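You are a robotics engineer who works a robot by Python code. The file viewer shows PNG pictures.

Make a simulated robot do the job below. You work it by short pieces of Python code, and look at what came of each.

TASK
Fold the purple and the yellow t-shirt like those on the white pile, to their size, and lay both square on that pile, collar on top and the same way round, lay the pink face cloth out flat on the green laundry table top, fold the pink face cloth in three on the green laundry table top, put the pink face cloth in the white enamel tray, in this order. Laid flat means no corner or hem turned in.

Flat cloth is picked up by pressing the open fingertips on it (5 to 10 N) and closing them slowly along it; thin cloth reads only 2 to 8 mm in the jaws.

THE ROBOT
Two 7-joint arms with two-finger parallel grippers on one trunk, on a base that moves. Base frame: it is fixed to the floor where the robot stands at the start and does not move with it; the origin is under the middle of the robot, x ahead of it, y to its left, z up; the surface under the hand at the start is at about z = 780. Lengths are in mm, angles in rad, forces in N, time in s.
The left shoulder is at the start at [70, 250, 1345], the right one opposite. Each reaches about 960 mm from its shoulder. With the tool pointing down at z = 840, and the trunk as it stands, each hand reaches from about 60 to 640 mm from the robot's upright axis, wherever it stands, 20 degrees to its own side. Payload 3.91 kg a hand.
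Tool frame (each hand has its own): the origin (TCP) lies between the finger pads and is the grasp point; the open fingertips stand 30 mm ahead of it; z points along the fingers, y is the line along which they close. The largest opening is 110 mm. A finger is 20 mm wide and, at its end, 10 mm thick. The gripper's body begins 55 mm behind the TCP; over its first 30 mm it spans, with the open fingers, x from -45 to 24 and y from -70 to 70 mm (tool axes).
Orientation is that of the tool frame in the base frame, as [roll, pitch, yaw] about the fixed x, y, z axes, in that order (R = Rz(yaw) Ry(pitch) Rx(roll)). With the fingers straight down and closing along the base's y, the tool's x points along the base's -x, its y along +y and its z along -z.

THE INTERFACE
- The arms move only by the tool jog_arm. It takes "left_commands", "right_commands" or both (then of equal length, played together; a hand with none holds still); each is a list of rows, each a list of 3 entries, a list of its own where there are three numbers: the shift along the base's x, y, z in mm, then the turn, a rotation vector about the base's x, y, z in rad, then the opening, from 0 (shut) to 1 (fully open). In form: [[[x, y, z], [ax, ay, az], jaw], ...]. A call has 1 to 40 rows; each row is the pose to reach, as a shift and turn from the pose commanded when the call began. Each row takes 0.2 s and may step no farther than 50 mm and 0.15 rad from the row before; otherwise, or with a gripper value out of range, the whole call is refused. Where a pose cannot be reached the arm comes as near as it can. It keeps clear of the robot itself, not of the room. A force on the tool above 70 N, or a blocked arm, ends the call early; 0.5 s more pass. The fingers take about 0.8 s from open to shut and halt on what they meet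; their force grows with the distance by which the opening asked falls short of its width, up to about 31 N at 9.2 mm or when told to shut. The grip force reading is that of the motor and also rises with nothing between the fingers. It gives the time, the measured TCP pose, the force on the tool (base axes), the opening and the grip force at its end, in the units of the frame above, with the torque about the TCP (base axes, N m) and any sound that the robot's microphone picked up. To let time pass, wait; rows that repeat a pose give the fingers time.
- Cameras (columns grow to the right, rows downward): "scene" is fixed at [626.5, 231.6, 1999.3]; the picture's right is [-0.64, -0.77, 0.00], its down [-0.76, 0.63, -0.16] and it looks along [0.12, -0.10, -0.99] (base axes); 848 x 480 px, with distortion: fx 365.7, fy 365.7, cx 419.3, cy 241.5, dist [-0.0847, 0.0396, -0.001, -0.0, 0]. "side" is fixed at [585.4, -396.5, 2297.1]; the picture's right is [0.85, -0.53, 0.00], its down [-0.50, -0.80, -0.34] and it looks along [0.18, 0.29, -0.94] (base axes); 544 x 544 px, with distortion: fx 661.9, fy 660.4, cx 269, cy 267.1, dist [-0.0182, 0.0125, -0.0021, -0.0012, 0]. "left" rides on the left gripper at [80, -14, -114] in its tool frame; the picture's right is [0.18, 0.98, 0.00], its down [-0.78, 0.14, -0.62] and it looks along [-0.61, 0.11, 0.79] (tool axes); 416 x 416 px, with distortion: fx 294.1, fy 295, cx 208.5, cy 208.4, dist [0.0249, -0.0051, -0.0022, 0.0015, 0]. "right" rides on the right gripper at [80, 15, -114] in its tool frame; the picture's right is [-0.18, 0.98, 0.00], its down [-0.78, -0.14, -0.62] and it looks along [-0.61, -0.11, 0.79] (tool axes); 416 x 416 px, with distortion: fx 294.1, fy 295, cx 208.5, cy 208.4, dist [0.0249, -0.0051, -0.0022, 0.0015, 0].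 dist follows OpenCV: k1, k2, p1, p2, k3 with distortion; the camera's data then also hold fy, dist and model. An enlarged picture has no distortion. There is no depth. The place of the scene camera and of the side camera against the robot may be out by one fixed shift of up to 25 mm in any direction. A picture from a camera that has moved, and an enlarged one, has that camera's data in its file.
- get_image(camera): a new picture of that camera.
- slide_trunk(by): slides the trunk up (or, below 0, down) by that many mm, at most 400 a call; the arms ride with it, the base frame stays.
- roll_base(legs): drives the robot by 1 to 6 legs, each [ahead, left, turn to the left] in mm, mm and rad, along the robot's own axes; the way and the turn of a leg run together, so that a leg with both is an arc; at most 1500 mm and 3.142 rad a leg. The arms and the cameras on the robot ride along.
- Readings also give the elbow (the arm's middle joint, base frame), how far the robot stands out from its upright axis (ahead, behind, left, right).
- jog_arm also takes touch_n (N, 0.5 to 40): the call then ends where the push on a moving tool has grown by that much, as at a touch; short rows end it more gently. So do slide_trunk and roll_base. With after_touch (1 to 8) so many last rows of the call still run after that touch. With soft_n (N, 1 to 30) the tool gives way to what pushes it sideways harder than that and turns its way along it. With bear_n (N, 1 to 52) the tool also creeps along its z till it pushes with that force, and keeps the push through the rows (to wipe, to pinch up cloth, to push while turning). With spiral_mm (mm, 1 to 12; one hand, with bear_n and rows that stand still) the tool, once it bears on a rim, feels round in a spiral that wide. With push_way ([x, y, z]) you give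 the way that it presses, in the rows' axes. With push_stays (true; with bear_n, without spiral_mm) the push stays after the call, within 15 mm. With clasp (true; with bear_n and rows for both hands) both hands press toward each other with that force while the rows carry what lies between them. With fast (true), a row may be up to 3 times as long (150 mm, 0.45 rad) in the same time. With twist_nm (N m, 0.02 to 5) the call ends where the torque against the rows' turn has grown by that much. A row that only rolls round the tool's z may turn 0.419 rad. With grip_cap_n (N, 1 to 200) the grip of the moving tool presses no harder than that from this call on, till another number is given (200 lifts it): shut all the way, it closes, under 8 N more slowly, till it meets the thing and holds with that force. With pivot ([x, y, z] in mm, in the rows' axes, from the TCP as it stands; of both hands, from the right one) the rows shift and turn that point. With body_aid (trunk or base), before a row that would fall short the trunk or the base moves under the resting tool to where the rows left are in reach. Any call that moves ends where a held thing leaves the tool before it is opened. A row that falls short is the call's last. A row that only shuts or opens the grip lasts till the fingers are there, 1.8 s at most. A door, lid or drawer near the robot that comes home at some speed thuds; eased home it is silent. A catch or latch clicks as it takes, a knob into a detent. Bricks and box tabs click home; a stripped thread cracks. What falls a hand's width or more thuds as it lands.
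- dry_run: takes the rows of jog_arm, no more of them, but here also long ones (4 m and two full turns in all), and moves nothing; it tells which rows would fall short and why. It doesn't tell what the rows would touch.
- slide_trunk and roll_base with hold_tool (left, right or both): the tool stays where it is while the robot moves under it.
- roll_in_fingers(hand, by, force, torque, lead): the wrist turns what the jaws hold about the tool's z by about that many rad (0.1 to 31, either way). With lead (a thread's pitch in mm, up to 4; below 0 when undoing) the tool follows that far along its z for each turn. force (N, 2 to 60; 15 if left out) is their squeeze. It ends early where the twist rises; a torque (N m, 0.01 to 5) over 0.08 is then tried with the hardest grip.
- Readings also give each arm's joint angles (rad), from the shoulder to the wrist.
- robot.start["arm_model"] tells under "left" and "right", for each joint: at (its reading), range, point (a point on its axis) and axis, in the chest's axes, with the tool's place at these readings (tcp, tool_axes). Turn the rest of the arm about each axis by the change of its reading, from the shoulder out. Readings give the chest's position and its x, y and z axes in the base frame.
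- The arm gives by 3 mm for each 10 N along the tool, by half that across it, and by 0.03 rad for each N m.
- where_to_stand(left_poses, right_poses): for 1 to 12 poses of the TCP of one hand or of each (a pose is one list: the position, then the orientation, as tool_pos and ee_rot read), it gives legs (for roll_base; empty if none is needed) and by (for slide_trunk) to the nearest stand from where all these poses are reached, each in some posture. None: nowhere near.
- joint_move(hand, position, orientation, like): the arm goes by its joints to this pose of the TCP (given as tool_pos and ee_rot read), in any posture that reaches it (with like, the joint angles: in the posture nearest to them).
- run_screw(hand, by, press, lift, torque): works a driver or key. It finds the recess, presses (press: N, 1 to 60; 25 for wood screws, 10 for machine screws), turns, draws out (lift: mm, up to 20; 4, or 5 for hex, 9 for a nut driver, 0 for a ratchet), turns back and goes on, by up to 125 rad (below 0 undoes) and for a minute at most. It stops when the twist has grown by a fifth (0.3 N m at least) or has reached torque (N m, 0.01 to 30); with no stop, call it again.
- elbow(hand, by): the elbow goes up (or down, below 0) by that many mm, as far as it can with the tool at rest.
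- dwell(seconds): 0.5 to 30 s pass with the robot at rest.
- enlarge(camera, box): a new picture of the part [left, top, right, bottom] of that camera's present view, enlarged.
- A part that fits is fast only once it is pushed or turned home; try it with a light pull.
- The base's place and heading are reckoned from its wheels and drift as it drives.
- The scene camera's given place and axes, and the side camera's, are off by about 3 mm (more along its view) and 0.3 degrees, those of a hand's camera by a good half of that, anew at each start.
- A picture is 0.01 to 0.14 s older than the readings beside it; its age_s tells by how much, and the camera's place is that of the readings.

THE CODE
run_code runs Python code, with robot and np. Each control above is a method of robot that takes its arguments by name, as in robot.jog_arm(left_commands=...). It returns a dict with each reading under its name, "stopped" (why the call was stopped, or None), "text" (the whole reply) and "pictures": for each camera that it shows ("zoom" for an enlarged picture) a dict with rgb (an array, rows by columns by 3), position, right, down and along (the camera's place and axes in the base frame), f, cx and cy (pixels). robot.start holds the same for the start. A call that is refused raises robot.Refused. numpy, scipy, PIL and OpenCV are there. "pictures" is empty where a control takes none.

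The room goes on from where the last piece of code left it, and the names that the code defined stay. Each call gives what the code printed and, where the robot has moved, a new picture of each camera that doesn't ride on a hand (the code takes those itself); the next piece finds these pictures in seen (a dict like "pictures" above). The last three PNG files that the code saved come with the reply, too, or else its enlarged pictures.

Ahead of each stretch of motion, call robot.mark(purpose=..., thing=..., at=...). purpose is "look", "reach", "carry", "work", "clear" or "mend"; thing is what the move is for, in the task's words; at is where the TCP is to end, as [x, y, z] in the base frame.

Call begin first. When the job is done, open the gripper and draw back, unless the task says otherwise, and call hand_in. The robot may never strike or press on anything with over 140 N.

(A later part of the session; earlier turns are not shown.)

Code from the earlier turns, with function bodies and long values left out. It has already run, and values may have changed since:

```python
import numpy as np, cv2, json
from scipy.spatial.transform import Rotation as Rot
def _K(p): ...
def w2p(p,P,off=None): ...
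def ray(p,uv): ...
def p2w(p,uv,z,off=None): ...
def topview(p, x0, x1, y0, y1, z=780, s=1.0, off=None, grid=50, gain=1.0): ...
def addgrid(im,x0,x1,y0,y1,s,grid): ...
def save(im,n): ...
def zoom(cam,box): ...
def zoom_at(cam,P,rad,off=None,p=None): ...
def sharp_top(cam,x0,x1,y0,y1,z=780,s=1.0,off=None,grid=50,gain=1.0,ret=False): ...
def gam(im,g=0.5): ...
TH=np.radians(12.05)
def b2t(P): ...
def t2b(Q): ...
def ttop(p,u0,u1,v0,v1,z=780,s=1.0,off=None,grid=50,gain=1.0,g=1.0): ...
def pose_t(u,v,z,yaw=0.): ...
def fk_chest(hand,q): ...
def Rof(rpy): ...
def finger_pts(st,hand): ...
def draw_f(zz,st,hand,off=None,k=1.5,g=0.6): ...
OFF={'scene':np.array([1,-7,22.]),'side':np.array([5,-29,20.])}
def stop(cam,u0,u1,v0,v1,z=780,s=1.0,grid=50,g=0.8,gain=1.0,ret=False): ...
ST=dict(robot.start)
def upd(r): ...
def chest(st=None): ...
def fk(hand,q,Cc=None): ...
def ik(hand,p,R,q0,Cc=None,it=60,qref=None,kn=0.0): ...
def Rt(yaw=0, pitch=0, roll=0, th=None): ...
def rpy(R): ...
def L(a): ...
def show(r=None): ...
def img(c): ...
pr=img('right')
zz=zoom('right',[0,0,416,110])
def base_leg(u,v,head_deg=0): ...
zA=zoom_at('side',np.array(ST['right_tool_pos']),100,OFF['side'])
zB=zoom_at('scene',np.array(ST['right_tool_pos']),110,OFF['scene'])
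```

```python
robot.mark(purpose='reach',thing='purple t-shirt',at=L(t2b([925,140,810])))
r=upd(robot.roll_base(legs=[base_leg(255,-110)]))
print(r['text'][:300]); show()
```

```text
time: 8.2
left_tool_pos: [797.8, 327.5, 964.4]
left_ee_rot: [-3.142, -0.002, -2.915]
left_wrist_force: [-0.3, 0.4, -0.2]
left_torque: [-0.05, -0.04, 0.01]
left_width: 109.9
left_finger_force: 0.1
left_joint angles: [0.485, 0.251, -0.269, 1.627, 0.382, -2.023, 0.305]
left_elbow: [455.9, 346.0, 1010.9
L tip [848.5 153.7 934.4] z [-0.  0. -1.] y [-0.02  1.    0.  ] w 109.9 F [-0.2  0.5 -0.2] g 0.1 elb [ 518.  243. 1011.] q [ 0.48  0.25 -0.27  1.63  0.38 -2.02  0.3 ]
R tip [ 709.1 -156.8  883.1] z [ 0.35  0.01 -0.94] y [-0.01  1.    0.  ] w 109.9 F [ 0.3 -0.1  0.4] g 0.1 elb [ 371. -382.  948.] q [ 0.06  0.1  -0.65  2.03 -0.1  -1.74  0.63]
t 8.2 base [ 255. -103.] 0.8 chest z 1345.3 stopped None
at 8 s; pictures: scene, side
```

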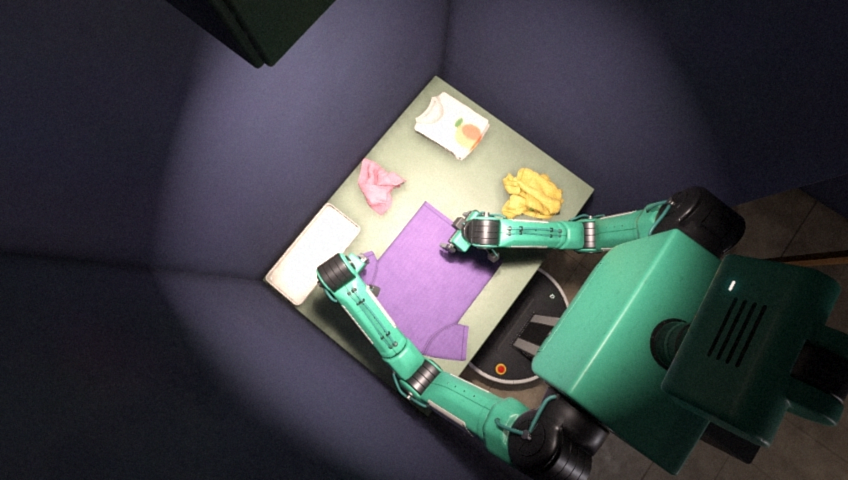

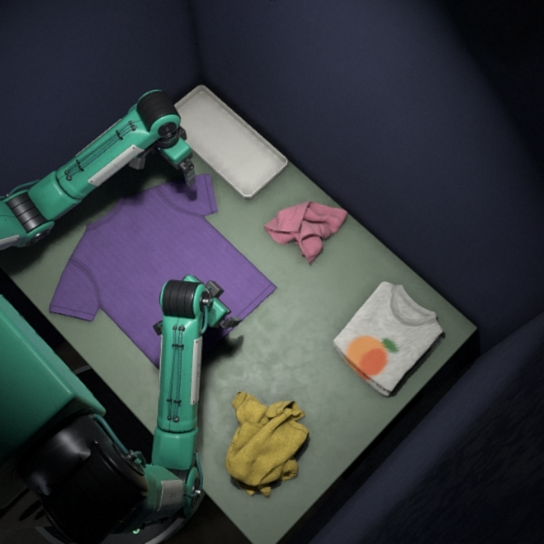

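```python
from scipy.interpolate import PchipInterpolator
from scipy.spatial.transform import Slerp
JAW={'left':110.,'right':110.}
def cur(hand):
    R=Rof(ST[hand+'_ee_rot']); p=np.array(ST[hand+'_tool_pos'],float)
    return p,R
def tip(hand):
    p,R=cur(hand); return b2t(p+30*R[:,2])
def W(u,v,z,R=None,j=None): return (np.array([u,v,z],float),R,j)
def plan(left=None,right=None,vmax=40.,wmax=0.12,ease=True,nmin=1,n=None):
    """waypoints (tip in table axes, R base or None, jaw mm or None); both hands share knots"""
    H={h:w for h,w in (('left',left),('right',right)) if w}
    D={}
    for h,ws in H.items():
        p,R=cur(h); P=[tip(h)];Rs=[R];J=[JAW[h]]
        for (t,Rw,j) in ws:
            P.append(t);Rs.append(Rs[-1] if Rw is None else Rw);J.append(J[-1] if j is None else j)
        D[h]=(np.array(P),Rs,np.array(J,float))
    K=len(next(iter(H.values())))
    seg=np.zeros(K)
    for h,(P,Rs,J) in D.items():
        assert len(P)==K+1
        for k in range(K):
            a=Rot.from_matrix(Rs[k+1]@Rs[k].T).magnitude()
            seg[k]=max(seg[k],np.linalg.norm(P[k+1]-P[k])/vmax,a/wmax,abs(J[k+1]-J[k])/28.,1e-3)
    T=np.r_[0,np.cumsum(seg)]
    N=n or max(nmin,int(np.ceil(T[-1]*(1.25 if ease else 1.0))))
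    while True:
        s=np.arange(1,N+1)/N
        if ease and N>=4:
            g=np.minimum(1,np.minimum(np.arange(N)+1,N-np.arange(N))/max(2.,min(3.,N/4))); s=np.cumsum(g)/g.sum()
        t=np.clip(s*T[-1],0,T[-1]); out={}; ok=True
        for h,(P,Rs,J) in D.items():
            pp=PchipInterpolator(T,P)(t) if K>1 else P[0]+np.outer(t/T[-1],P[1]-P[0])
            rr=Slerp(T,Rot.from_matrix(np.array(Rs)))(t).as_matrix(); jj=np.interp(t,T,J)
            tcp=t2b(pp)-30*rr[:,:,2]; p0,R0_=cur(h)
            st=np.linalg.norm(np.diff(np.r_[[p0],tcp],axis=0),axis=1).max()
            ra=np.r_[[R0_],rr]; sa=Rot.from_matrix(ra[1:]@ra[:-1].transpose(0,2,1)).magnitude().max()
            if st>49 or sa>0.147: ok=False
            out[h]=(tcp,rr,jj)
        if ok: return out
        N+=1
def rows_of(pl,a=0,b=None,ref=None):
    kw={}
    for h,(tcp,rr,jj) in pl.items():
        p0,R0_=ref[h] if ref else cur(h)
        kw[h+'_commands']=[[L(p-p0),L(Rot.from_matrix(R@R0_.T).as_rotvec()),float(np.clip(j/110.,0,1))] for p,R,j in zip(tcp[a:b],rr[a:b],jj[a:b])]
    return kw
def sim(pl,verbose=True):
    res={}
    for h,(tcp,rr,jj) in pl.items():
        q=np.array(ST[h+'_joint angles']); pm,Rm=cur(h); pf,Rf,_,_=fk(h,q); d=pf-pm; dR=Rf@Rm.T
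        E=[];Q=[];err=[]
        for p,R in zip(tcp,rr):
            q,e1,e2,pts=ik(h,p+d,dR@R,q,it=30); E.append(b2t(pts)); Q.append(q); err.append((e1,e2))
        E=np.array(E);Q=np.array(Q);err=np.array(err); res[h]=(E,Q,err)
        if verbose: print(' sim',h,'n',len(tcp),'err',err.max(0).round(2),'elbow v',E[:,3,1].min().round(),E[:,3,1].max().round(),'z',E[:,3,2].min().round(),'wrist u<',E[:,5,0].max().round(),'v',E[:,5,1].min().round(),E[:,5,1].max().round(),'qend',Q[-1].round(2))
    return res
def dry(pl):
    n=len(next(iter(pl.values()))[0]); idx=np.unique(np.linspace(0,n-1,min(n,40)).round().astype(int))
    p2={h:(a[idx],b[idx],c[idx]) for h,(a,b,c) in pl.items()}
    t=robot.dry_run(**rows_of(p2))['text']; print(' dry:',t); return t
def run(pl,**kw):
    n=len(next(iter(pl.values()))[0]); a=0; ref=None
    while a<n:
        b=min(n,a+40)
        r=upd(robot.jog_arm(**rows_of(pl,a,b,ref),**kw))
        for h in pl: JAW[h]=pl[h][2][b-1]
        extra=[l for l in r['text'].split('\n') if not l.startswith(('left_','right_','time','trunk travel','robot x','stands out','chest '))]
        if extra: print('  >>',extra)
        if r['stopped']: break
        ref={h:(pl[h][0][b-1],pl[h][1][b-1]) for h in pl}; a=b
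    return r
def mark(purpose,thing,t): robot.mark(purpose=purpose,thing=thing,at=L(t2b(t)))
pl=plan(left=[W(921,140,815,Rt(),34)],right=[W(842,-168,815,Rt(),34)]); sim(pl); dry(pl)
mark('reach','purple t-shirt',[921,140,812])
run(pl); show()
def handviews(k=2,g=0.7,name='a.png'):
    ims=[cv2.resize(gam(img(c)['rgb'],g),None,fx=k,fy=k,interpolation=cv2.INTER_CUBIC) for c in ('left','right')]
    save(np.hstack(ims),name)
def handtop(h,rad=90,z=782,s=4,g=0.7,grid=20,c=None):
    t=tip(h) if c is None else c; p=img(h); u0,u1,v0,v1=t[0]-rad,t[0]+rad,t[1]-rad,t[1]+rad
    im=ttop(p,u0,u1,v0,v1,z,s,None,grid,1.0,g)
    for q in finger_pts(ST,h):
        q=b2t(q); pts=np.c_[(v1-q[:,1])*s,(u1-q[:,0])*s]; cv2.polylines(im,[pts.round().astype(np.int32)],True,(255,255,0),1)
    return im
save(np.hstack([handtop('left'),handtop('right')]),'a.png')
```

```text
sim left n 5 err [0.01 0.  ] elbow v 211.0 241.0 z 1011.0 wrist u< 916.0 v 139.0 151.0 qend [ 0.59  0.17 -0.34  1.13  0.32 -1.64  0.21]
 sim right n 5 err [0.02 0.  ] elbow v -374.0 -333.0 z 950.0 wrist u< 837.0 v -168.0 -159.0 qend [ 0.43 -0.02 -0.46  1.35  0.17 -1.75  0.47]
 dry: every row is in reach
  >> ["left joints allow a turn about the tool's z of: [3.491, -3.142]", "right joints allow a turn about the tool's z of: [0.698, -4.014]"]
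L tip [922.5 139.6 814.5] z [ 0.  0. -1.] y [-0.  1.  0.] w 33.8 F [ 0.1 -0.1  0. ] g 0.1 elb [ 555.  210. 1026.] q [ 0.58  0.17 -0.34  1.13  0.32 -1.65  0.22]
R tip [ 843.3 -168.3  813.7] z [ 0.  0. -1.] y [0. 1. 0.] w 33.8 F [ 0.  -0.3  0.1] g 0.1 elb [ 510. -332.  989.] q [ 0.42 -0.03 -0.45  1.36  0.16 -1.75  0.47]
t 10.4 base [ 256. -103.] 0.8 chest z 1345.3 stopped None
at 10 s; pictures: scene, side, a.png
```

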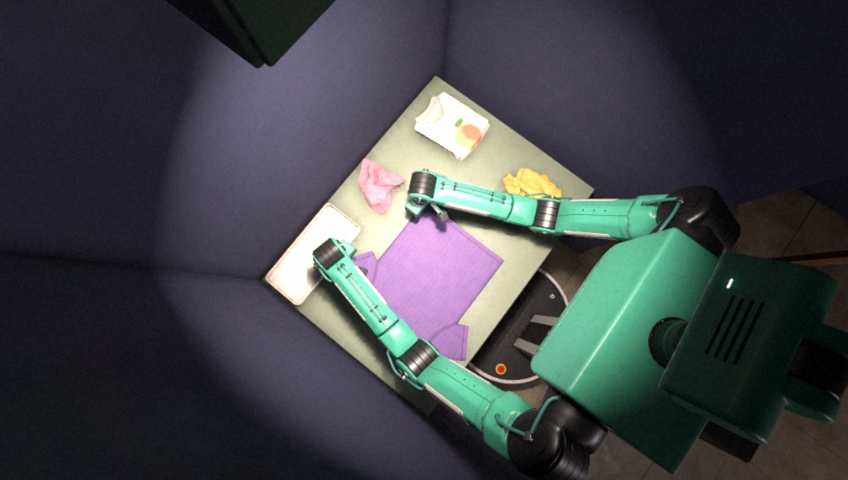

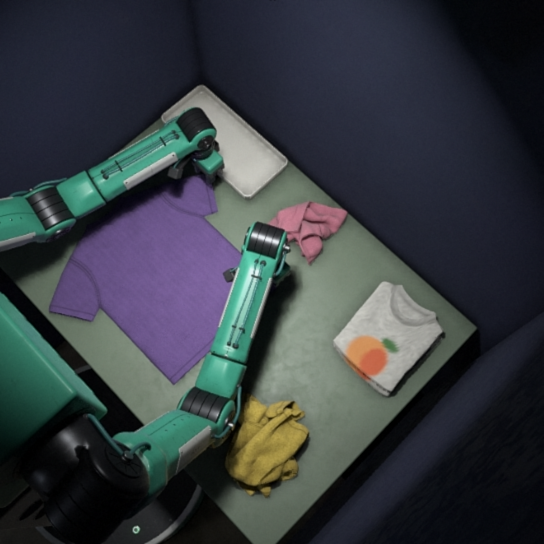

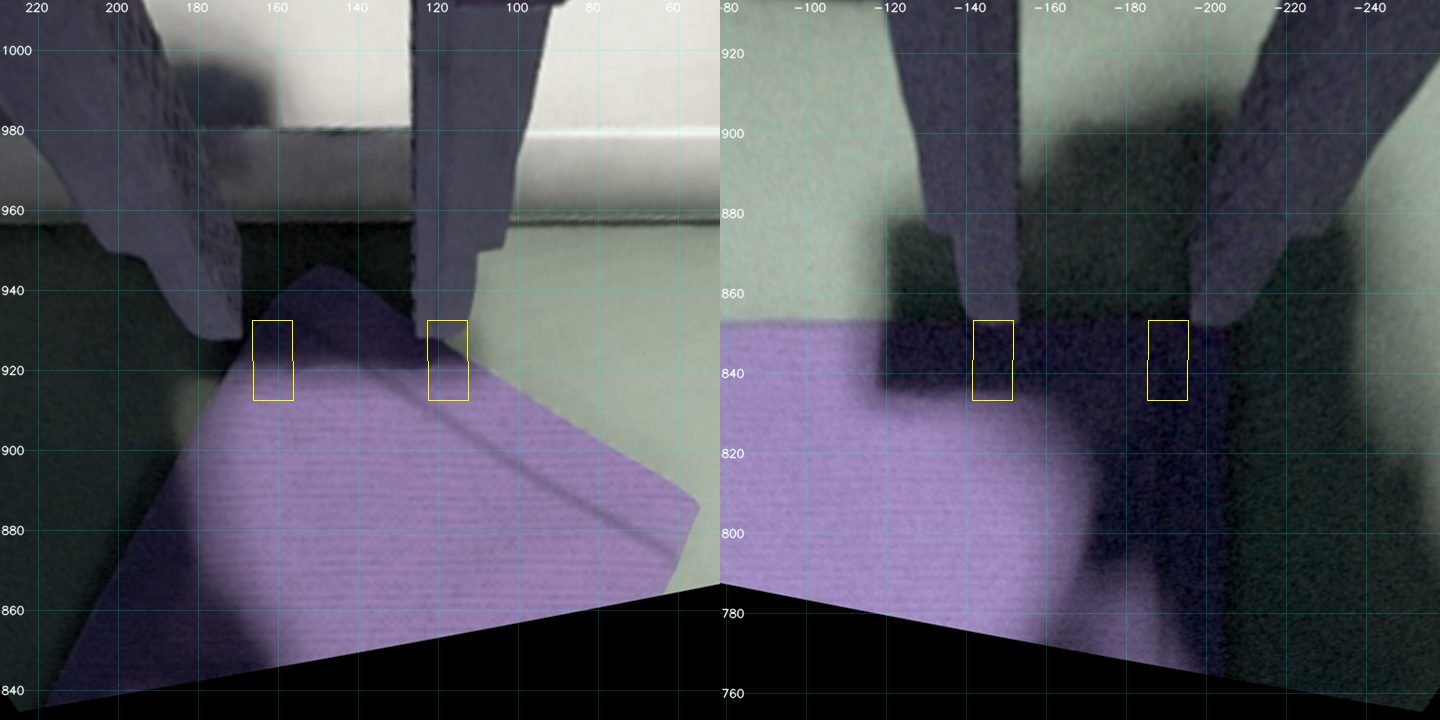

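```python
pl=plan(left=[W(917,140,788,Rt())],right=[W(840,-173,788,Rt())],vmax=15); run(pl); show()
def bear(hands,n=5,f=7,jaws=None,**kw):
    rows={}
    for h in hands:
        js=[JAW[h]]*n if jaws is None else jaws[h] if isinstance(jaws,dict) else jaws
        rows[h+'_commands']=[[[0,0,0],[0,0,0],float(j/110.)] for j in js]; JAW[h]=js[-1]
    r=upd(robot.jog_arm(**rows,bear_n=f,**kw))
    extra=[l for l in r['text'].split('\n') if not l.startswith(('left_','right_','time','trunk travel','robot x','stands out','chest ','left joints','right joints'))]
    if extra: print('  >>',extra)
    return r
r=bear(['left','right'],n=5); show()
```

```text
>> ["left joints allow a turn about the tool's z of: [3.491, -3.142]", "right joints allow a turn about the tool's z of: [0.698, -4.014]"]
L tip [916.7 140.  787.6] z [-0. -0. -1.] y [ 0.  1. -0.] w 33.8 F [0.  0.1 0.3] g 0.1 elb [ 548.  208. 1022.] q [ 0.56  0.17 -0.34  1.09  0.32 -1.59  0.2 ]
R tip [ 840.6 -173.2  787.6] z [-0.01 -0.   -1.  ] y [ 0.  1. -0.] w 33.8 F [ 0.1 -0.   0.2] g 0.0 elb [ 505. -334.  986.] q [ 0.41 -0.02 -0.45  1.31  0.16 -1.69  0.46]
t 11.4 base [ 256. -103.] 0.8 chest z 1345.3 stopped None
L tip [917.  139.8 786.2] z [ 0. -0. -1.] y [ 0.  1. -0.] w 33.6 F [-1.7  0.7  7.5] g 0.1 elb [ 550.  208. 1023.] q [ 0.57  0.16 -0.34  1.08  0.32 -1.58  0.2 ]
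R tip [ 839.8 -173.   780. ] z [-0.01 -0.01 -1.  ] y [ 0.    1.   -0.01] w 33.8 F [-0.4 -0.4  5.7] g 0.1 elb [ 506. -333.  987.] q [ 0.41 -0.03 -0.45  1.28  0.15 -1.67  0.46]
t 12.7 base [ 255. -103.] 0.8 chest z 1345.6 stopped None
at 13 s; pictures: scene, side
```

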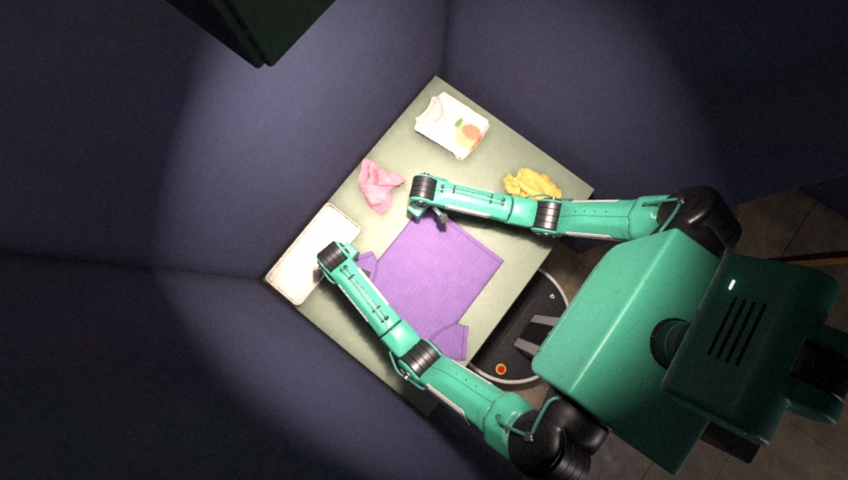

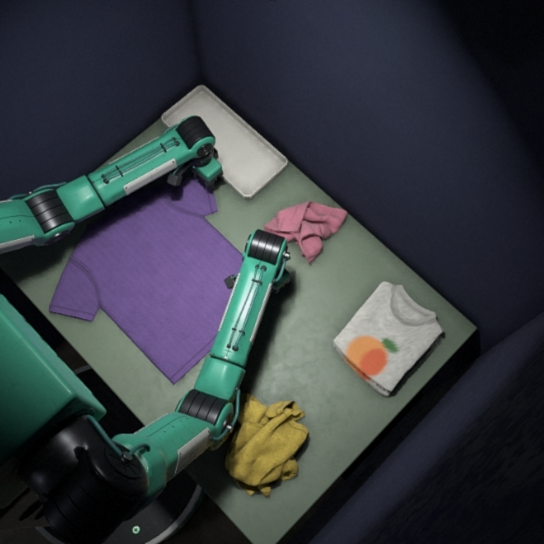

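```python
mark('work','purple t-shirt',[917,140,812])
r=bear(['left','right'],jaws=[34,29,24,19,14,9,4,0,0]); show()
def handzoom(name='a.png',hands=('left','right'),box=(110,40,310,240),g=0.55,k=1.8):
    ims=[cv2.resize(gam(zoom(c,box)['rgb'],g),None,fx=k,fy=k,interpolation=cv2.INTER_CUBIC)[::-1,::-1] for c in hands]
    save(np.hstack(ims),name)
handzoom(box=(80,0,336,256))
```

```text
L tip [917.7 139.2 786.2] z [-0.   -0.01 -1.  ] y [ 0.01  1.   -0.01] w 4.4 F [-0.5 -0.4  7. ] g 5.5 elb [ 551.  207. 1023.] q [ 0.57  0.16 -0.34  1.07  0.32 -1.58  0.19]
R tip [ 840.2 -173.3  780. ] z [-0.   -0.01 -1.  ] y [-0.01  1.   -0.01] w 5.3 F [ 0.2 -1.6  8.4] g 6.4 elb [ 505. -334.  986.] q [ 0.41 -0.02 -0.45  1.28  0.15 -1.67  0.45]
t 19.9 base [ 256. -103.] 0.8 chest z 1345.5 stopped None
at 20 s; pictures: scene, side, a.png
```

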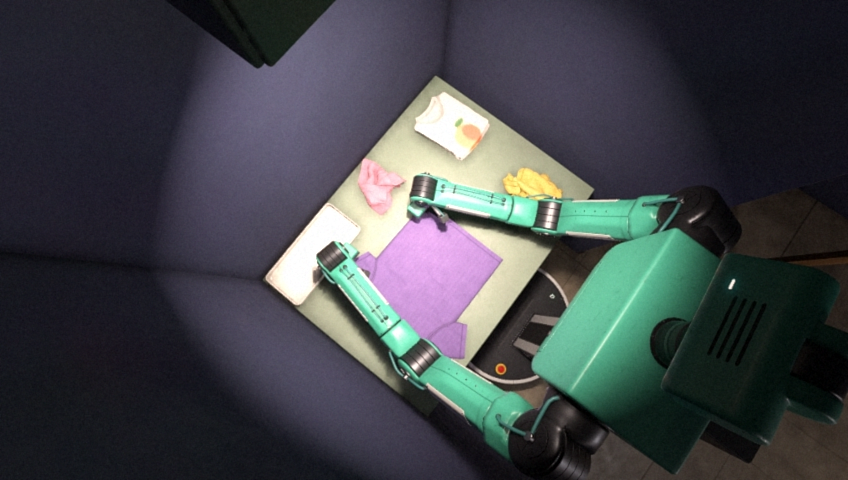

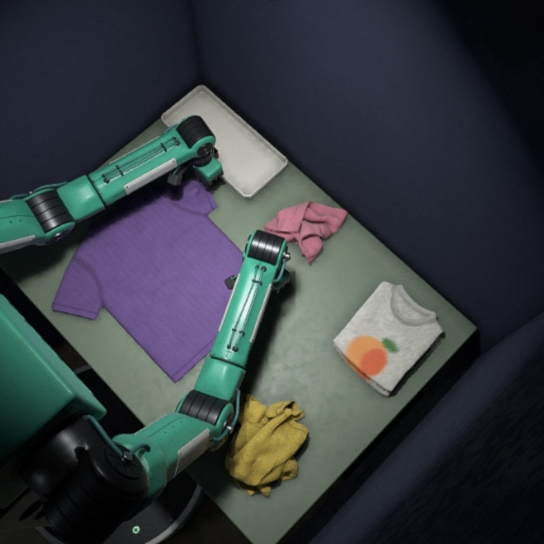

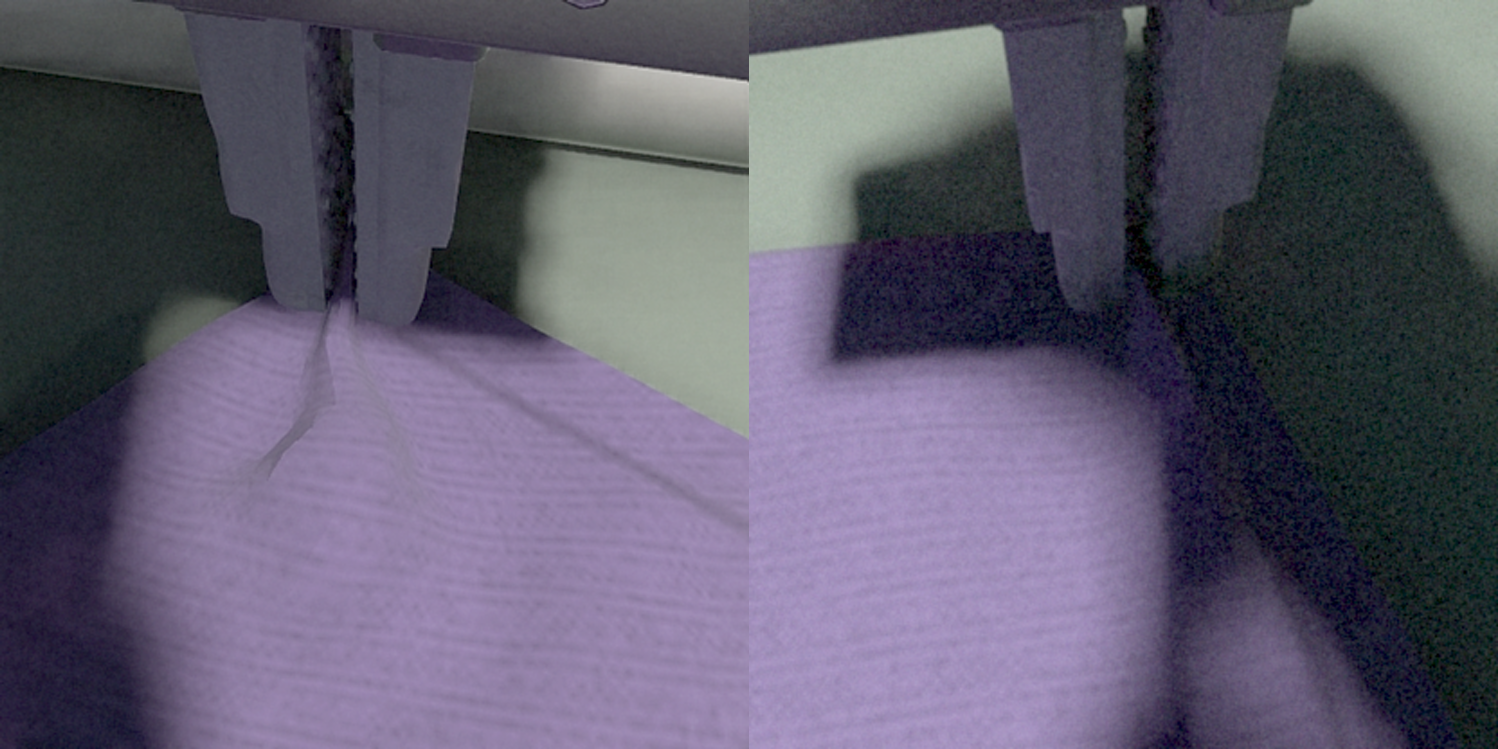

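```python
def both(u0,u1,v0,v1,z=782,s=1.4,grid=50,g=0.8,name='a.png'):
    a=stop('side',u0,u1,v0,v1,z,s,grid,g*0.9); b=stop('scene',u0,u1,v0,v1,z,s,grid,g)
    im=np.hstack([a,b]) if (v1-v0)<=1.35*(u1-u0) else np.vstack([a,b])
    save(im,name)
both(380,980,-240,320)
```

```text
at 20 s; pictures: a.png
```

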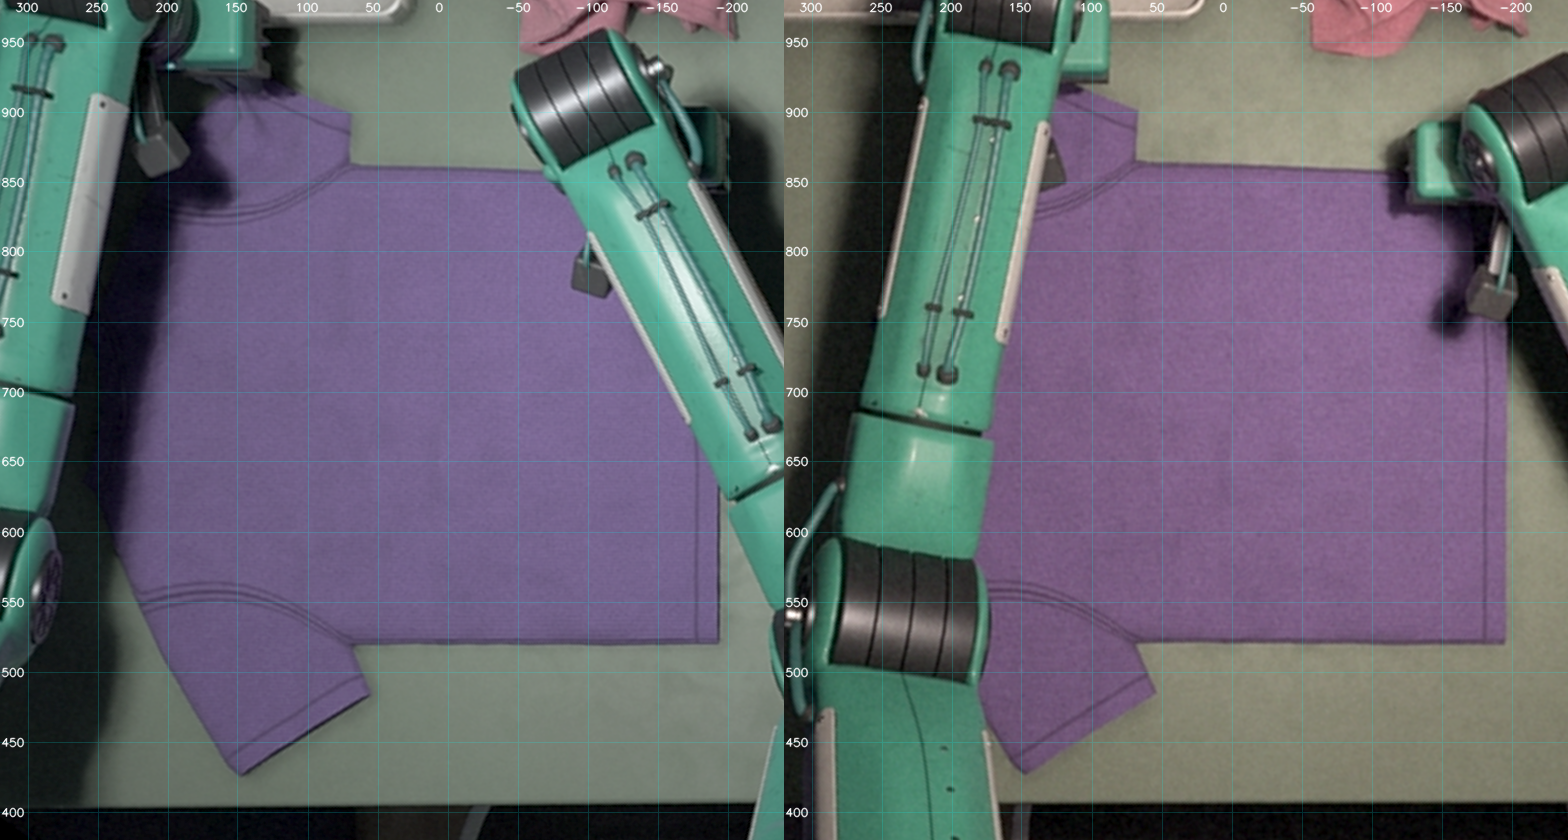

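```python
def arc(h,uf,u_end,v0,v1,zt,zend,angs,hf,p0,p1,yaw=0):
    t=tip(h); r0=t[0]-uf; r1=uf-u_end; out=[]
    for a in angs:
        f=a/180.; r=r0 if a<=90 else r1; rr=abs(r0)+(abs(r1)-abs(r0))*f
        out.append(W(uf+r*np.cos(np.radians(a)),v0+(v1-v0)*min(1,f*2),zt+hf*rr*np.sin(np.radians(a))+(zend-zt)*f,Rt(yaw,p0+(p1-p0)*f)))
    return out
angs=[20,45,70,95,120,145,165,180]
wl=arc('left',778,642,139,137,786,803,angs,0.72,0,45); wr=arc('right',778,716,-173,-171,780,796,angs,0.8,0,45)
for a,b in zip(wl,wr): print(a[0].round(),b[0].round())
mark('work','purple t-shirt',[642,137,825])
pl=plan(left=wl[:5],right=wr[:5],vmax=22); sim(pl); dry(pl)
run(pl); show()
both(380,980,-240,320); handviews(name='b.png')
```

```text
[909. 139. 822.] [ 836. -173.  799.]
[877. 138. 861.] [ 822. -172.  819.]
[826. 137. 886.] [ 799. -171.  833.]
[766. 137. 894.] [ 773. -171.  838.]
[710. 137. 883.] [ 747. -171.  834.]
[667. 137. 856.] [ 727. -171.  821.]
[647. 137. 827.] [ 718. -171.  808.]
[642. 137. 803.] [ 716. -171.  796.]
 sim left n 15 err [0.01 0.  ] elbow v 209.0 286.0 z 968.0 wrist u< 909.0 v 137.0 140.0 qend [-0.17  0.38 -0.28  2.2   0.1  -1.42  0.43]
 sim right n 15 err [0. 0.] elbow v -397.0 -335.0 z 948.0 wrist u< 833.0 v -173.0 -172.0 qend [ 0.01  0.14 -0.63  1.91 -0.2  -1.42  0.66]
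 dry: every row is in reach
  >> ["left joints allow a turn about the tool's z of: [5.061, -1.222]", "right joints allow a turn about the tool's z of: [0.873, -5.411]"]
L tip [709.3 137.6 880.1] z [ 0.5   0.01 -0.87] y [-0.    1.    0.01] w 4.4 F [-0.3  0.2  0.1] g 4.3 elb [273. 285. 973.] q [-0.18  0.37 -0.28  2.19  0.09 -1.42  0.43]
R tip [ 746.7 -170.9  830.8] z [ 0.5   0.01 -0.87] y [-0.    1.    0.01] w 5.1 F [ 0.3 -0.2  0.2] g 6.2 elb [ 348. -395.  948.] q [ 0.    0.13 -0.62  1.9  -0.2  -1.4   0.65]
t 23.3 base [ 256. -103.] 0.8 chest z 1345.3 stopped None
at 24 s; pictures: scene, side, a.png, b.png
```

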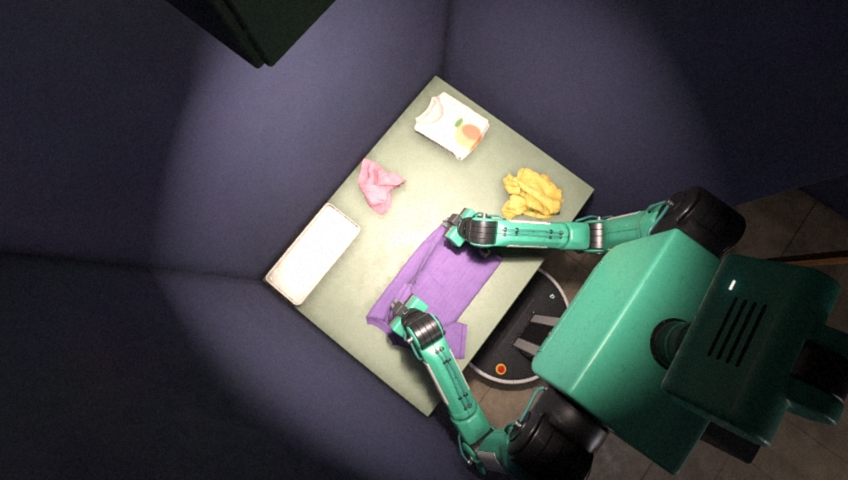

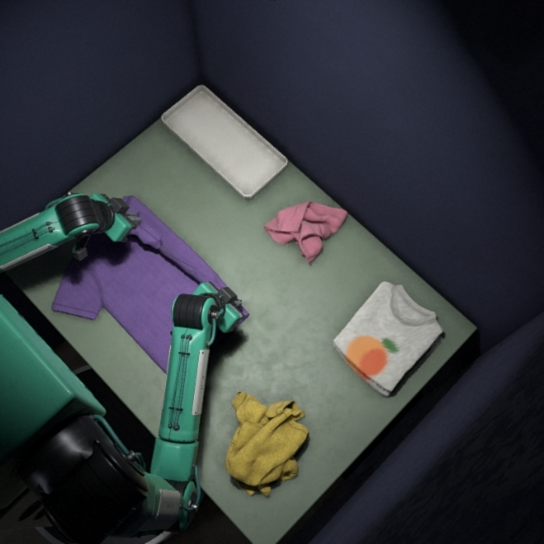

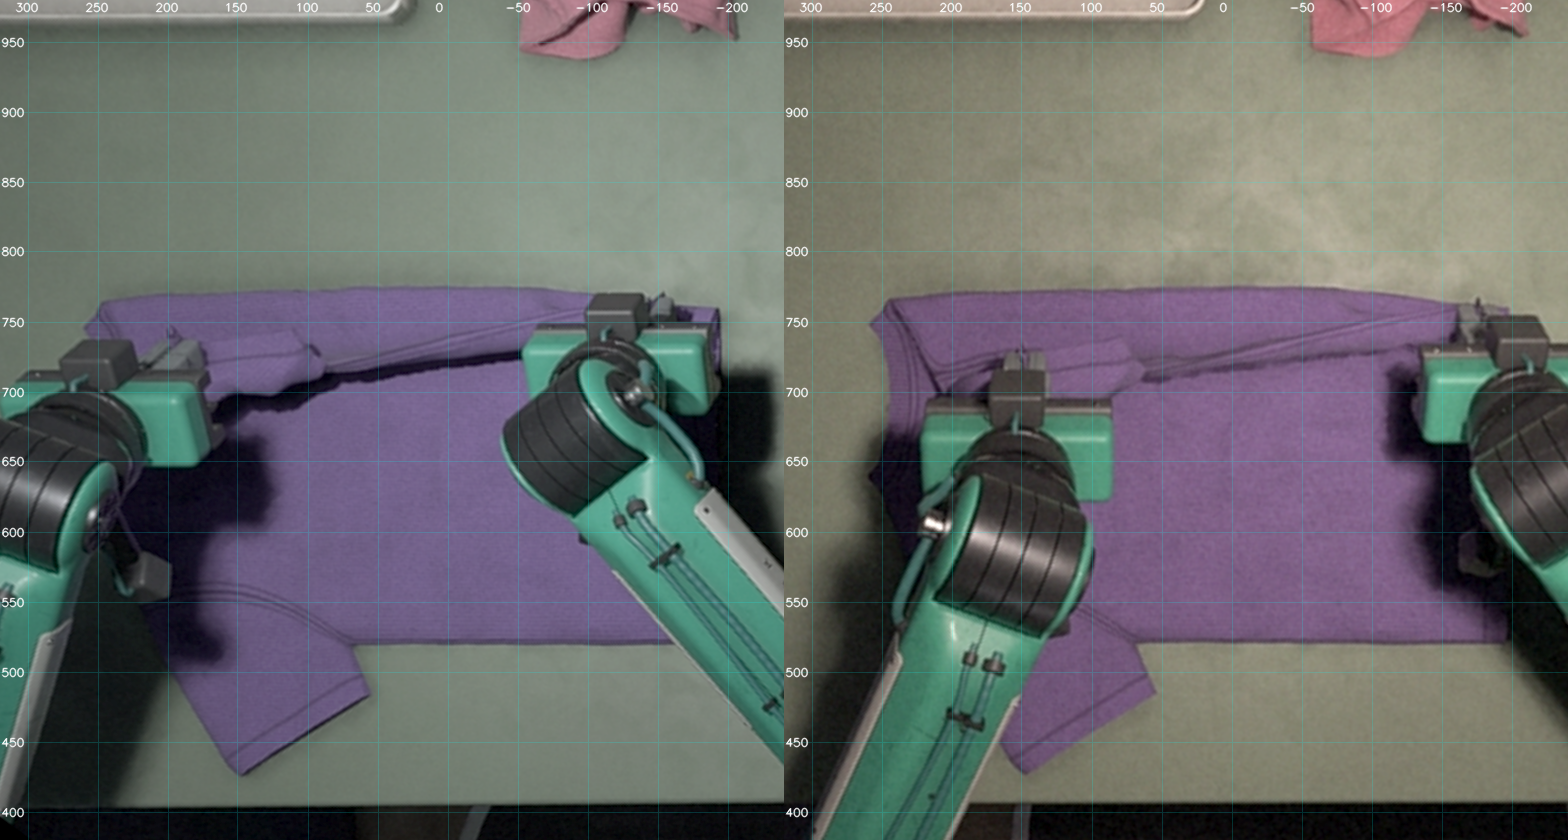

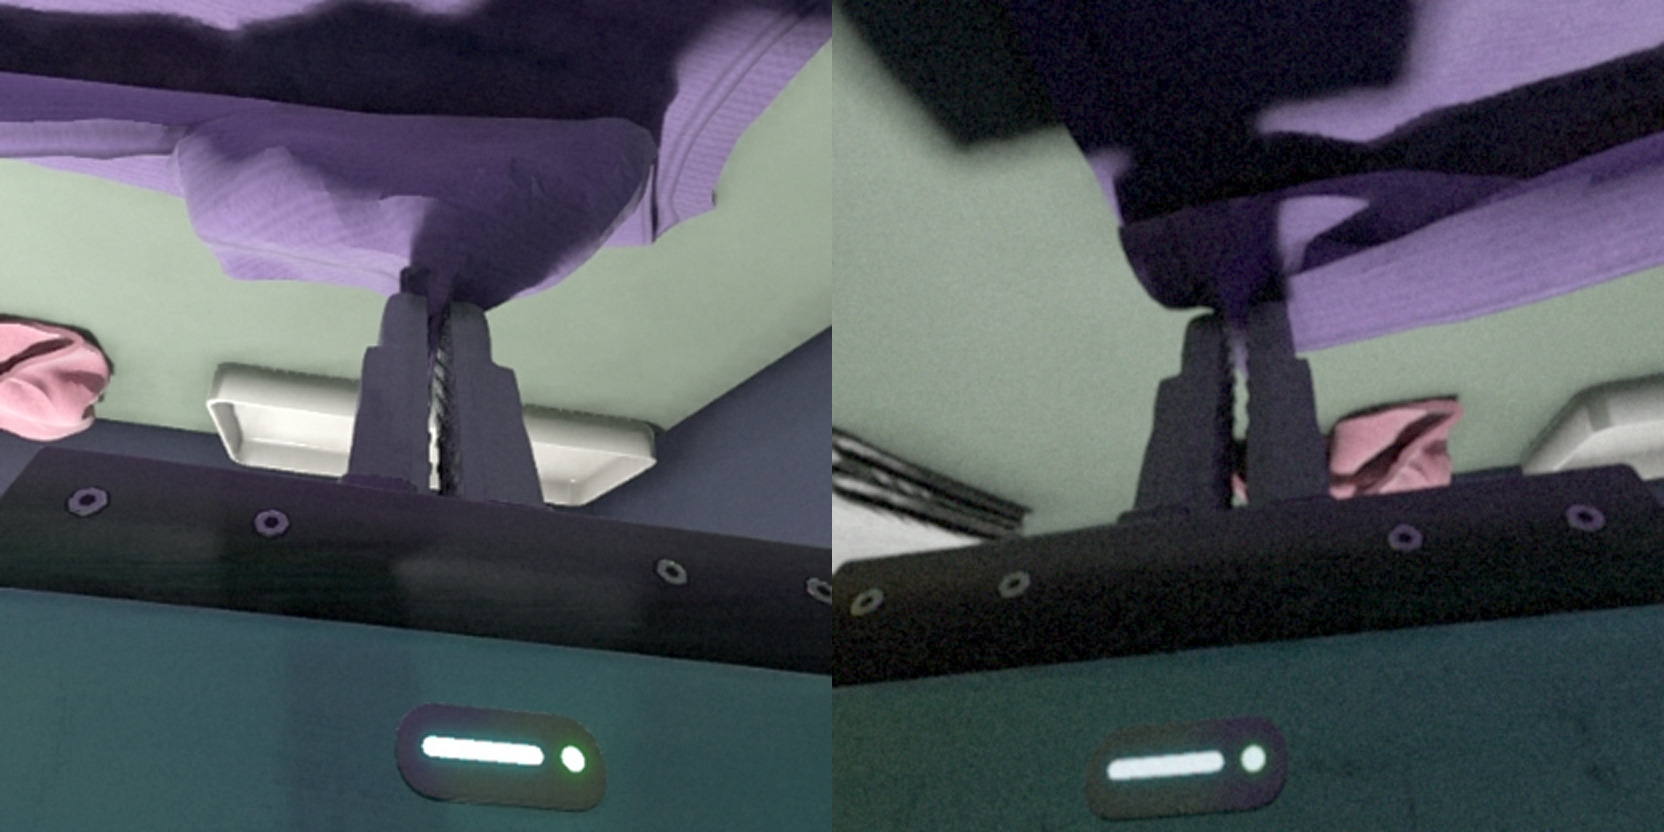

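```python
pl=plan(left=[W(675,137,850,Rt(0,40)),W(657,137,822,Rt(0,47)),W(652,137,803,Rt(0,50))],right=[W(734,-171,818,Rt(0,40)),W(726,-171,805,Rt(0,47)),W(723,-171,795,Rt(0,50))],vmax=20); sim(pl); dry(pl)
run(pl); show()
both(480,900,-240,320,s=1.8); handzoom(name='b.png',box=(60,0,356,296))
```

```text
sim left n 7 err [0.01 0.  ] elbow v 260.0 289.0 z 976.0 wrist u< 583.0 v 137.0 137.0 qend [-0.55  0.31 -0.25  2.06 -0.32 -0.66  0.59]
 sim right n 7 err [0. 0.] elbow v -417.0 -398.0 z 948.0 wrist u< 624.0 v -172.0 -171.0 qend [-0.18  0.19 -0.69  1.84 -0.64 -0.97  0.94]
 dry: every row is in reach
  >> ["left joints allow a turn about the tool's z of: [5.411, -1.396]", "right joints allow a turn about the tool's z of: [1.222, -5.585]"]
L tip [651.7 136.9 802.6] z [ 0.77 -0.   -0.64] y [ 0.  1. -0.] w 4.4 F [-0.5 -0.3  0.9] g 5.2 elb [ 138.  257. 1008.] q [-0.55  0.3  -0.25  2.06 -0.32 -0.65  0.58]
R tip [ 722.6 -170.1  795.3] z [ 0.77  0.   -0.64] y [0. 1. 0.] w 5.3 F [0.3 0.8 4. ] g 6.6 elb [ 278. -418.  954.] q [-0.17  0.19 -0.7   1.83 -0.64 -0.97  0.95]
t 25.5 base [ 256. -103.] 0.8 chest z 1345.7 stopped None
at 25 s; pictures: scene, side, b.png
```

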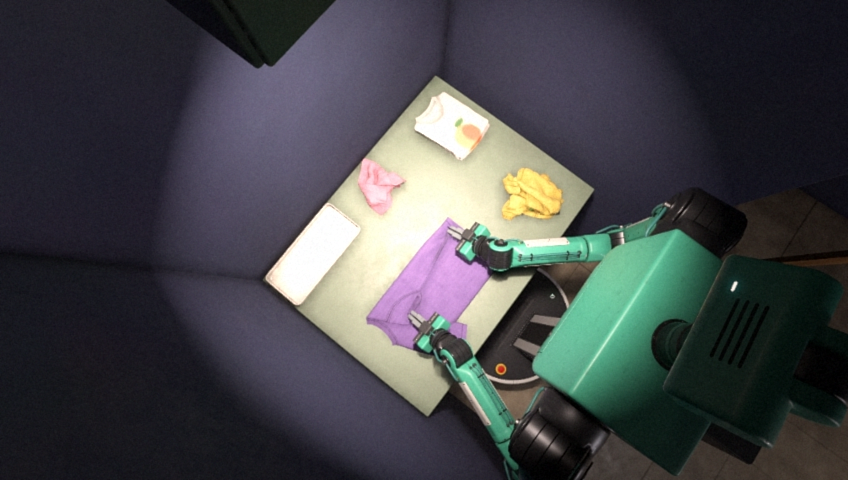

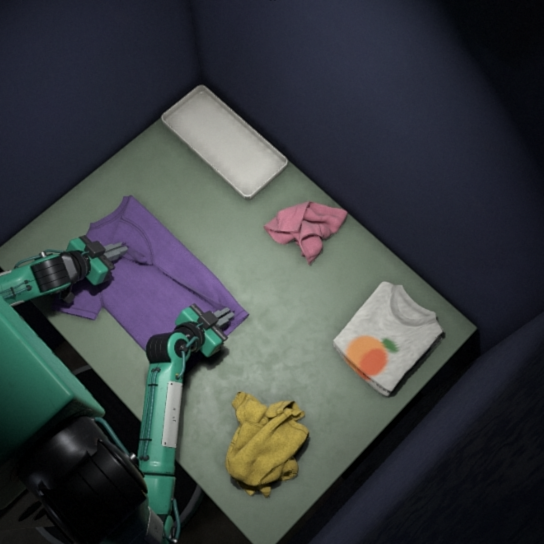

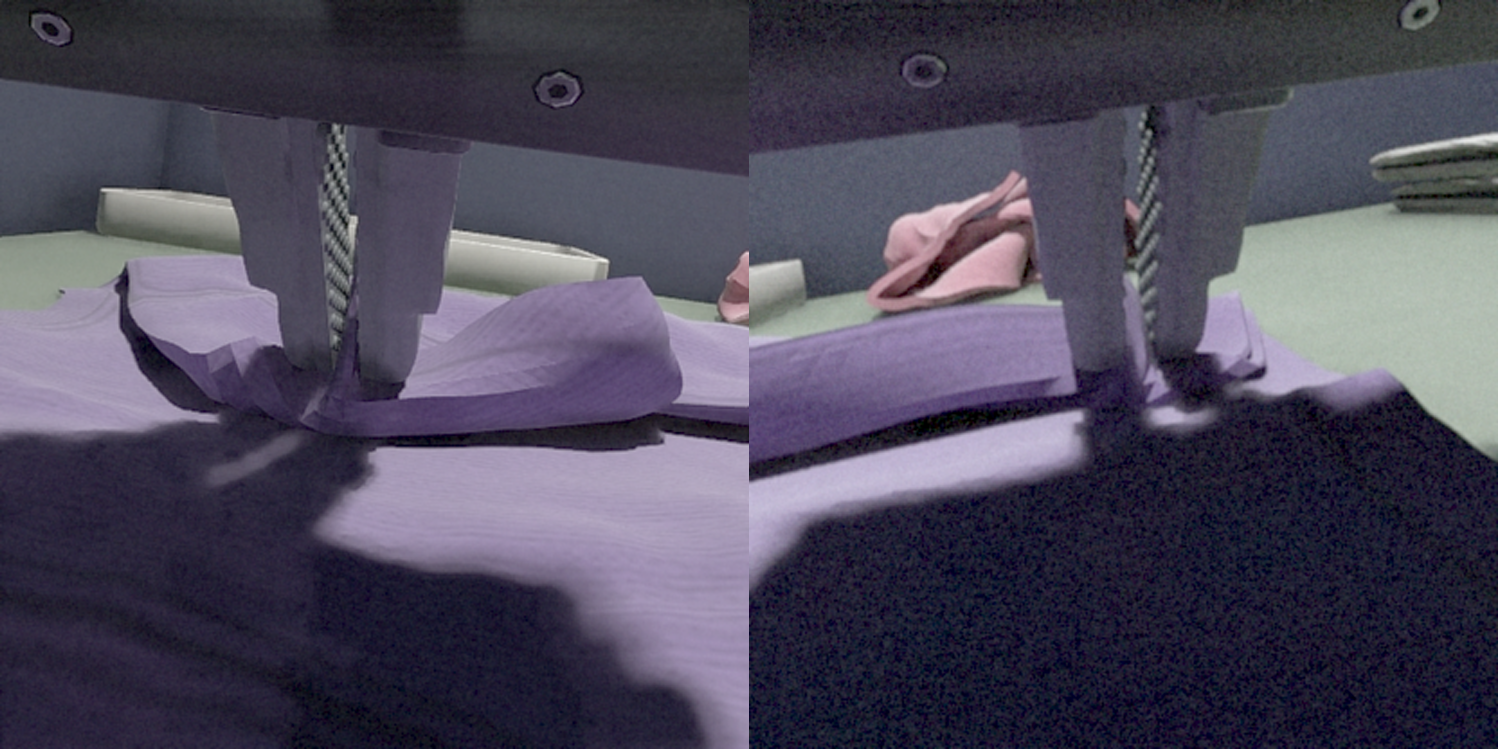

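```python
both(480,900,-240,320,s=1.4,name='t1.png')
```

```text
at 25 s; pictures: t1.png
```

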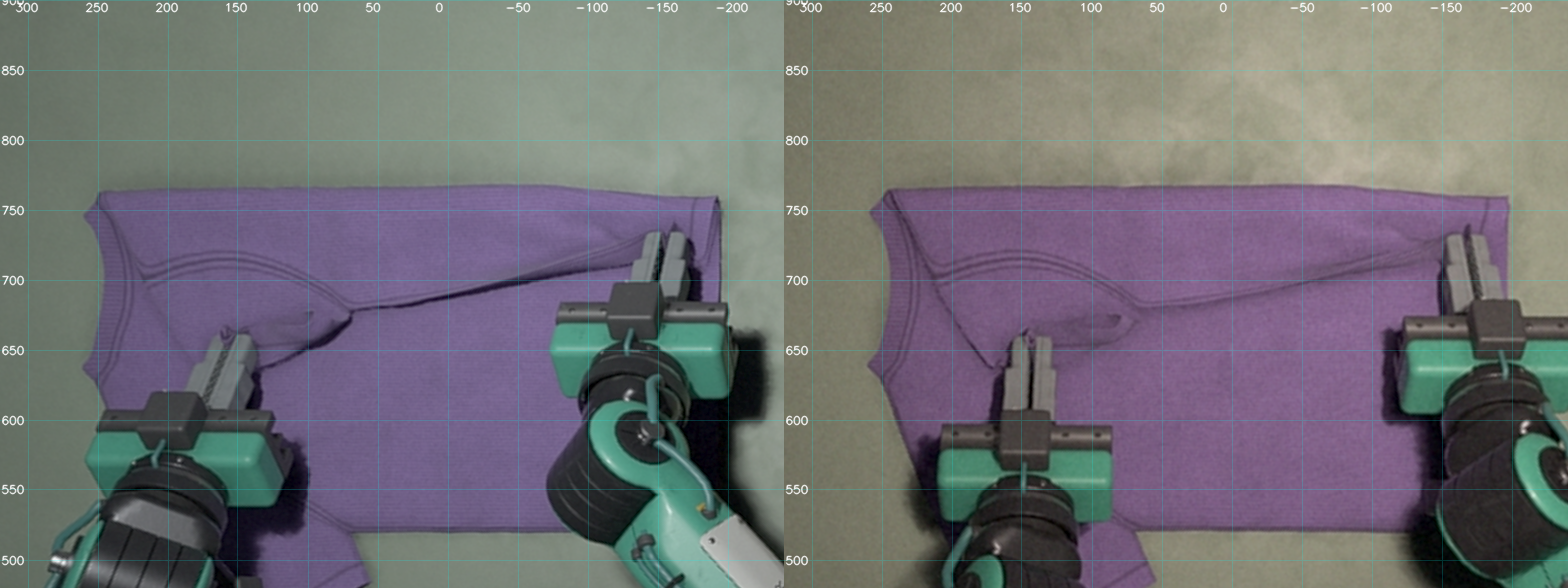

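```python
mark('mend','purple t-shirt',[690,137,830])
pl=plan(left=[W(672,137,835,Rt(0,56)),W(705,137,850,Rt(0,62))],right=[W(740,-171,815,Rt(0,56)),W(764,-171,822,Rt(0,62))],vmax=18); sim(pl); dry(pl)
run(pl); show()
both(480,900,-240,320,s=1.4,name='t1.png'); handzoom(name='t2.png',box=(60,0,356,296))
```

```text
sim left n 6 err [0. 0.] elbow v 237.0 256.0 z 993.0 wrist u< 507.0 v 137.0 137.0 qend [-0.49  0.24 -0.21  2.05 -0.41 -0.51  0.6 ]
 sim right n 6 err [0. 0.] elbow v -417.0 -411.0 z 952.0 wrist u< 566.0 v -170.0 -170.0 qend [-0.15  0.17 -0.68  1.78 -0.86 -0.83  1.09]
 dry: every row is in reach
  >> ["left joints allow a turn about the tool's z of: [5.411, -1.571]", "right joints allow a turn about the tool's z of: [1.222, -5.411]"]
L tip [705.2 136.9 849.6] z [ 0.88 -0.   -0.47] y [0. 1. 0.] w 4.4 F [-0.6 -0.1  0.2] g 4.7 elb [156. 239. 993.] q [-0.49  0.25 -0.21  2.05 -0.41 -0.52  0.61]
R tip [ 764.4 -172.   821.1] z [ 0.88 -0.   -0.47] y [ 0.  1. -0.] w 5.1 F [0.2 0.2 0.9] g 5.9 elb [ 287. -410.  951.] q [-0.15  0.17 -0.67  1.78 -0.86 -0.82  1.08]
t 27.1 base [ 256. -103.] 0.8 chest z 1345.5 stopped None
at 27 s; pictures: scene, side, t1.png, t2.png
```

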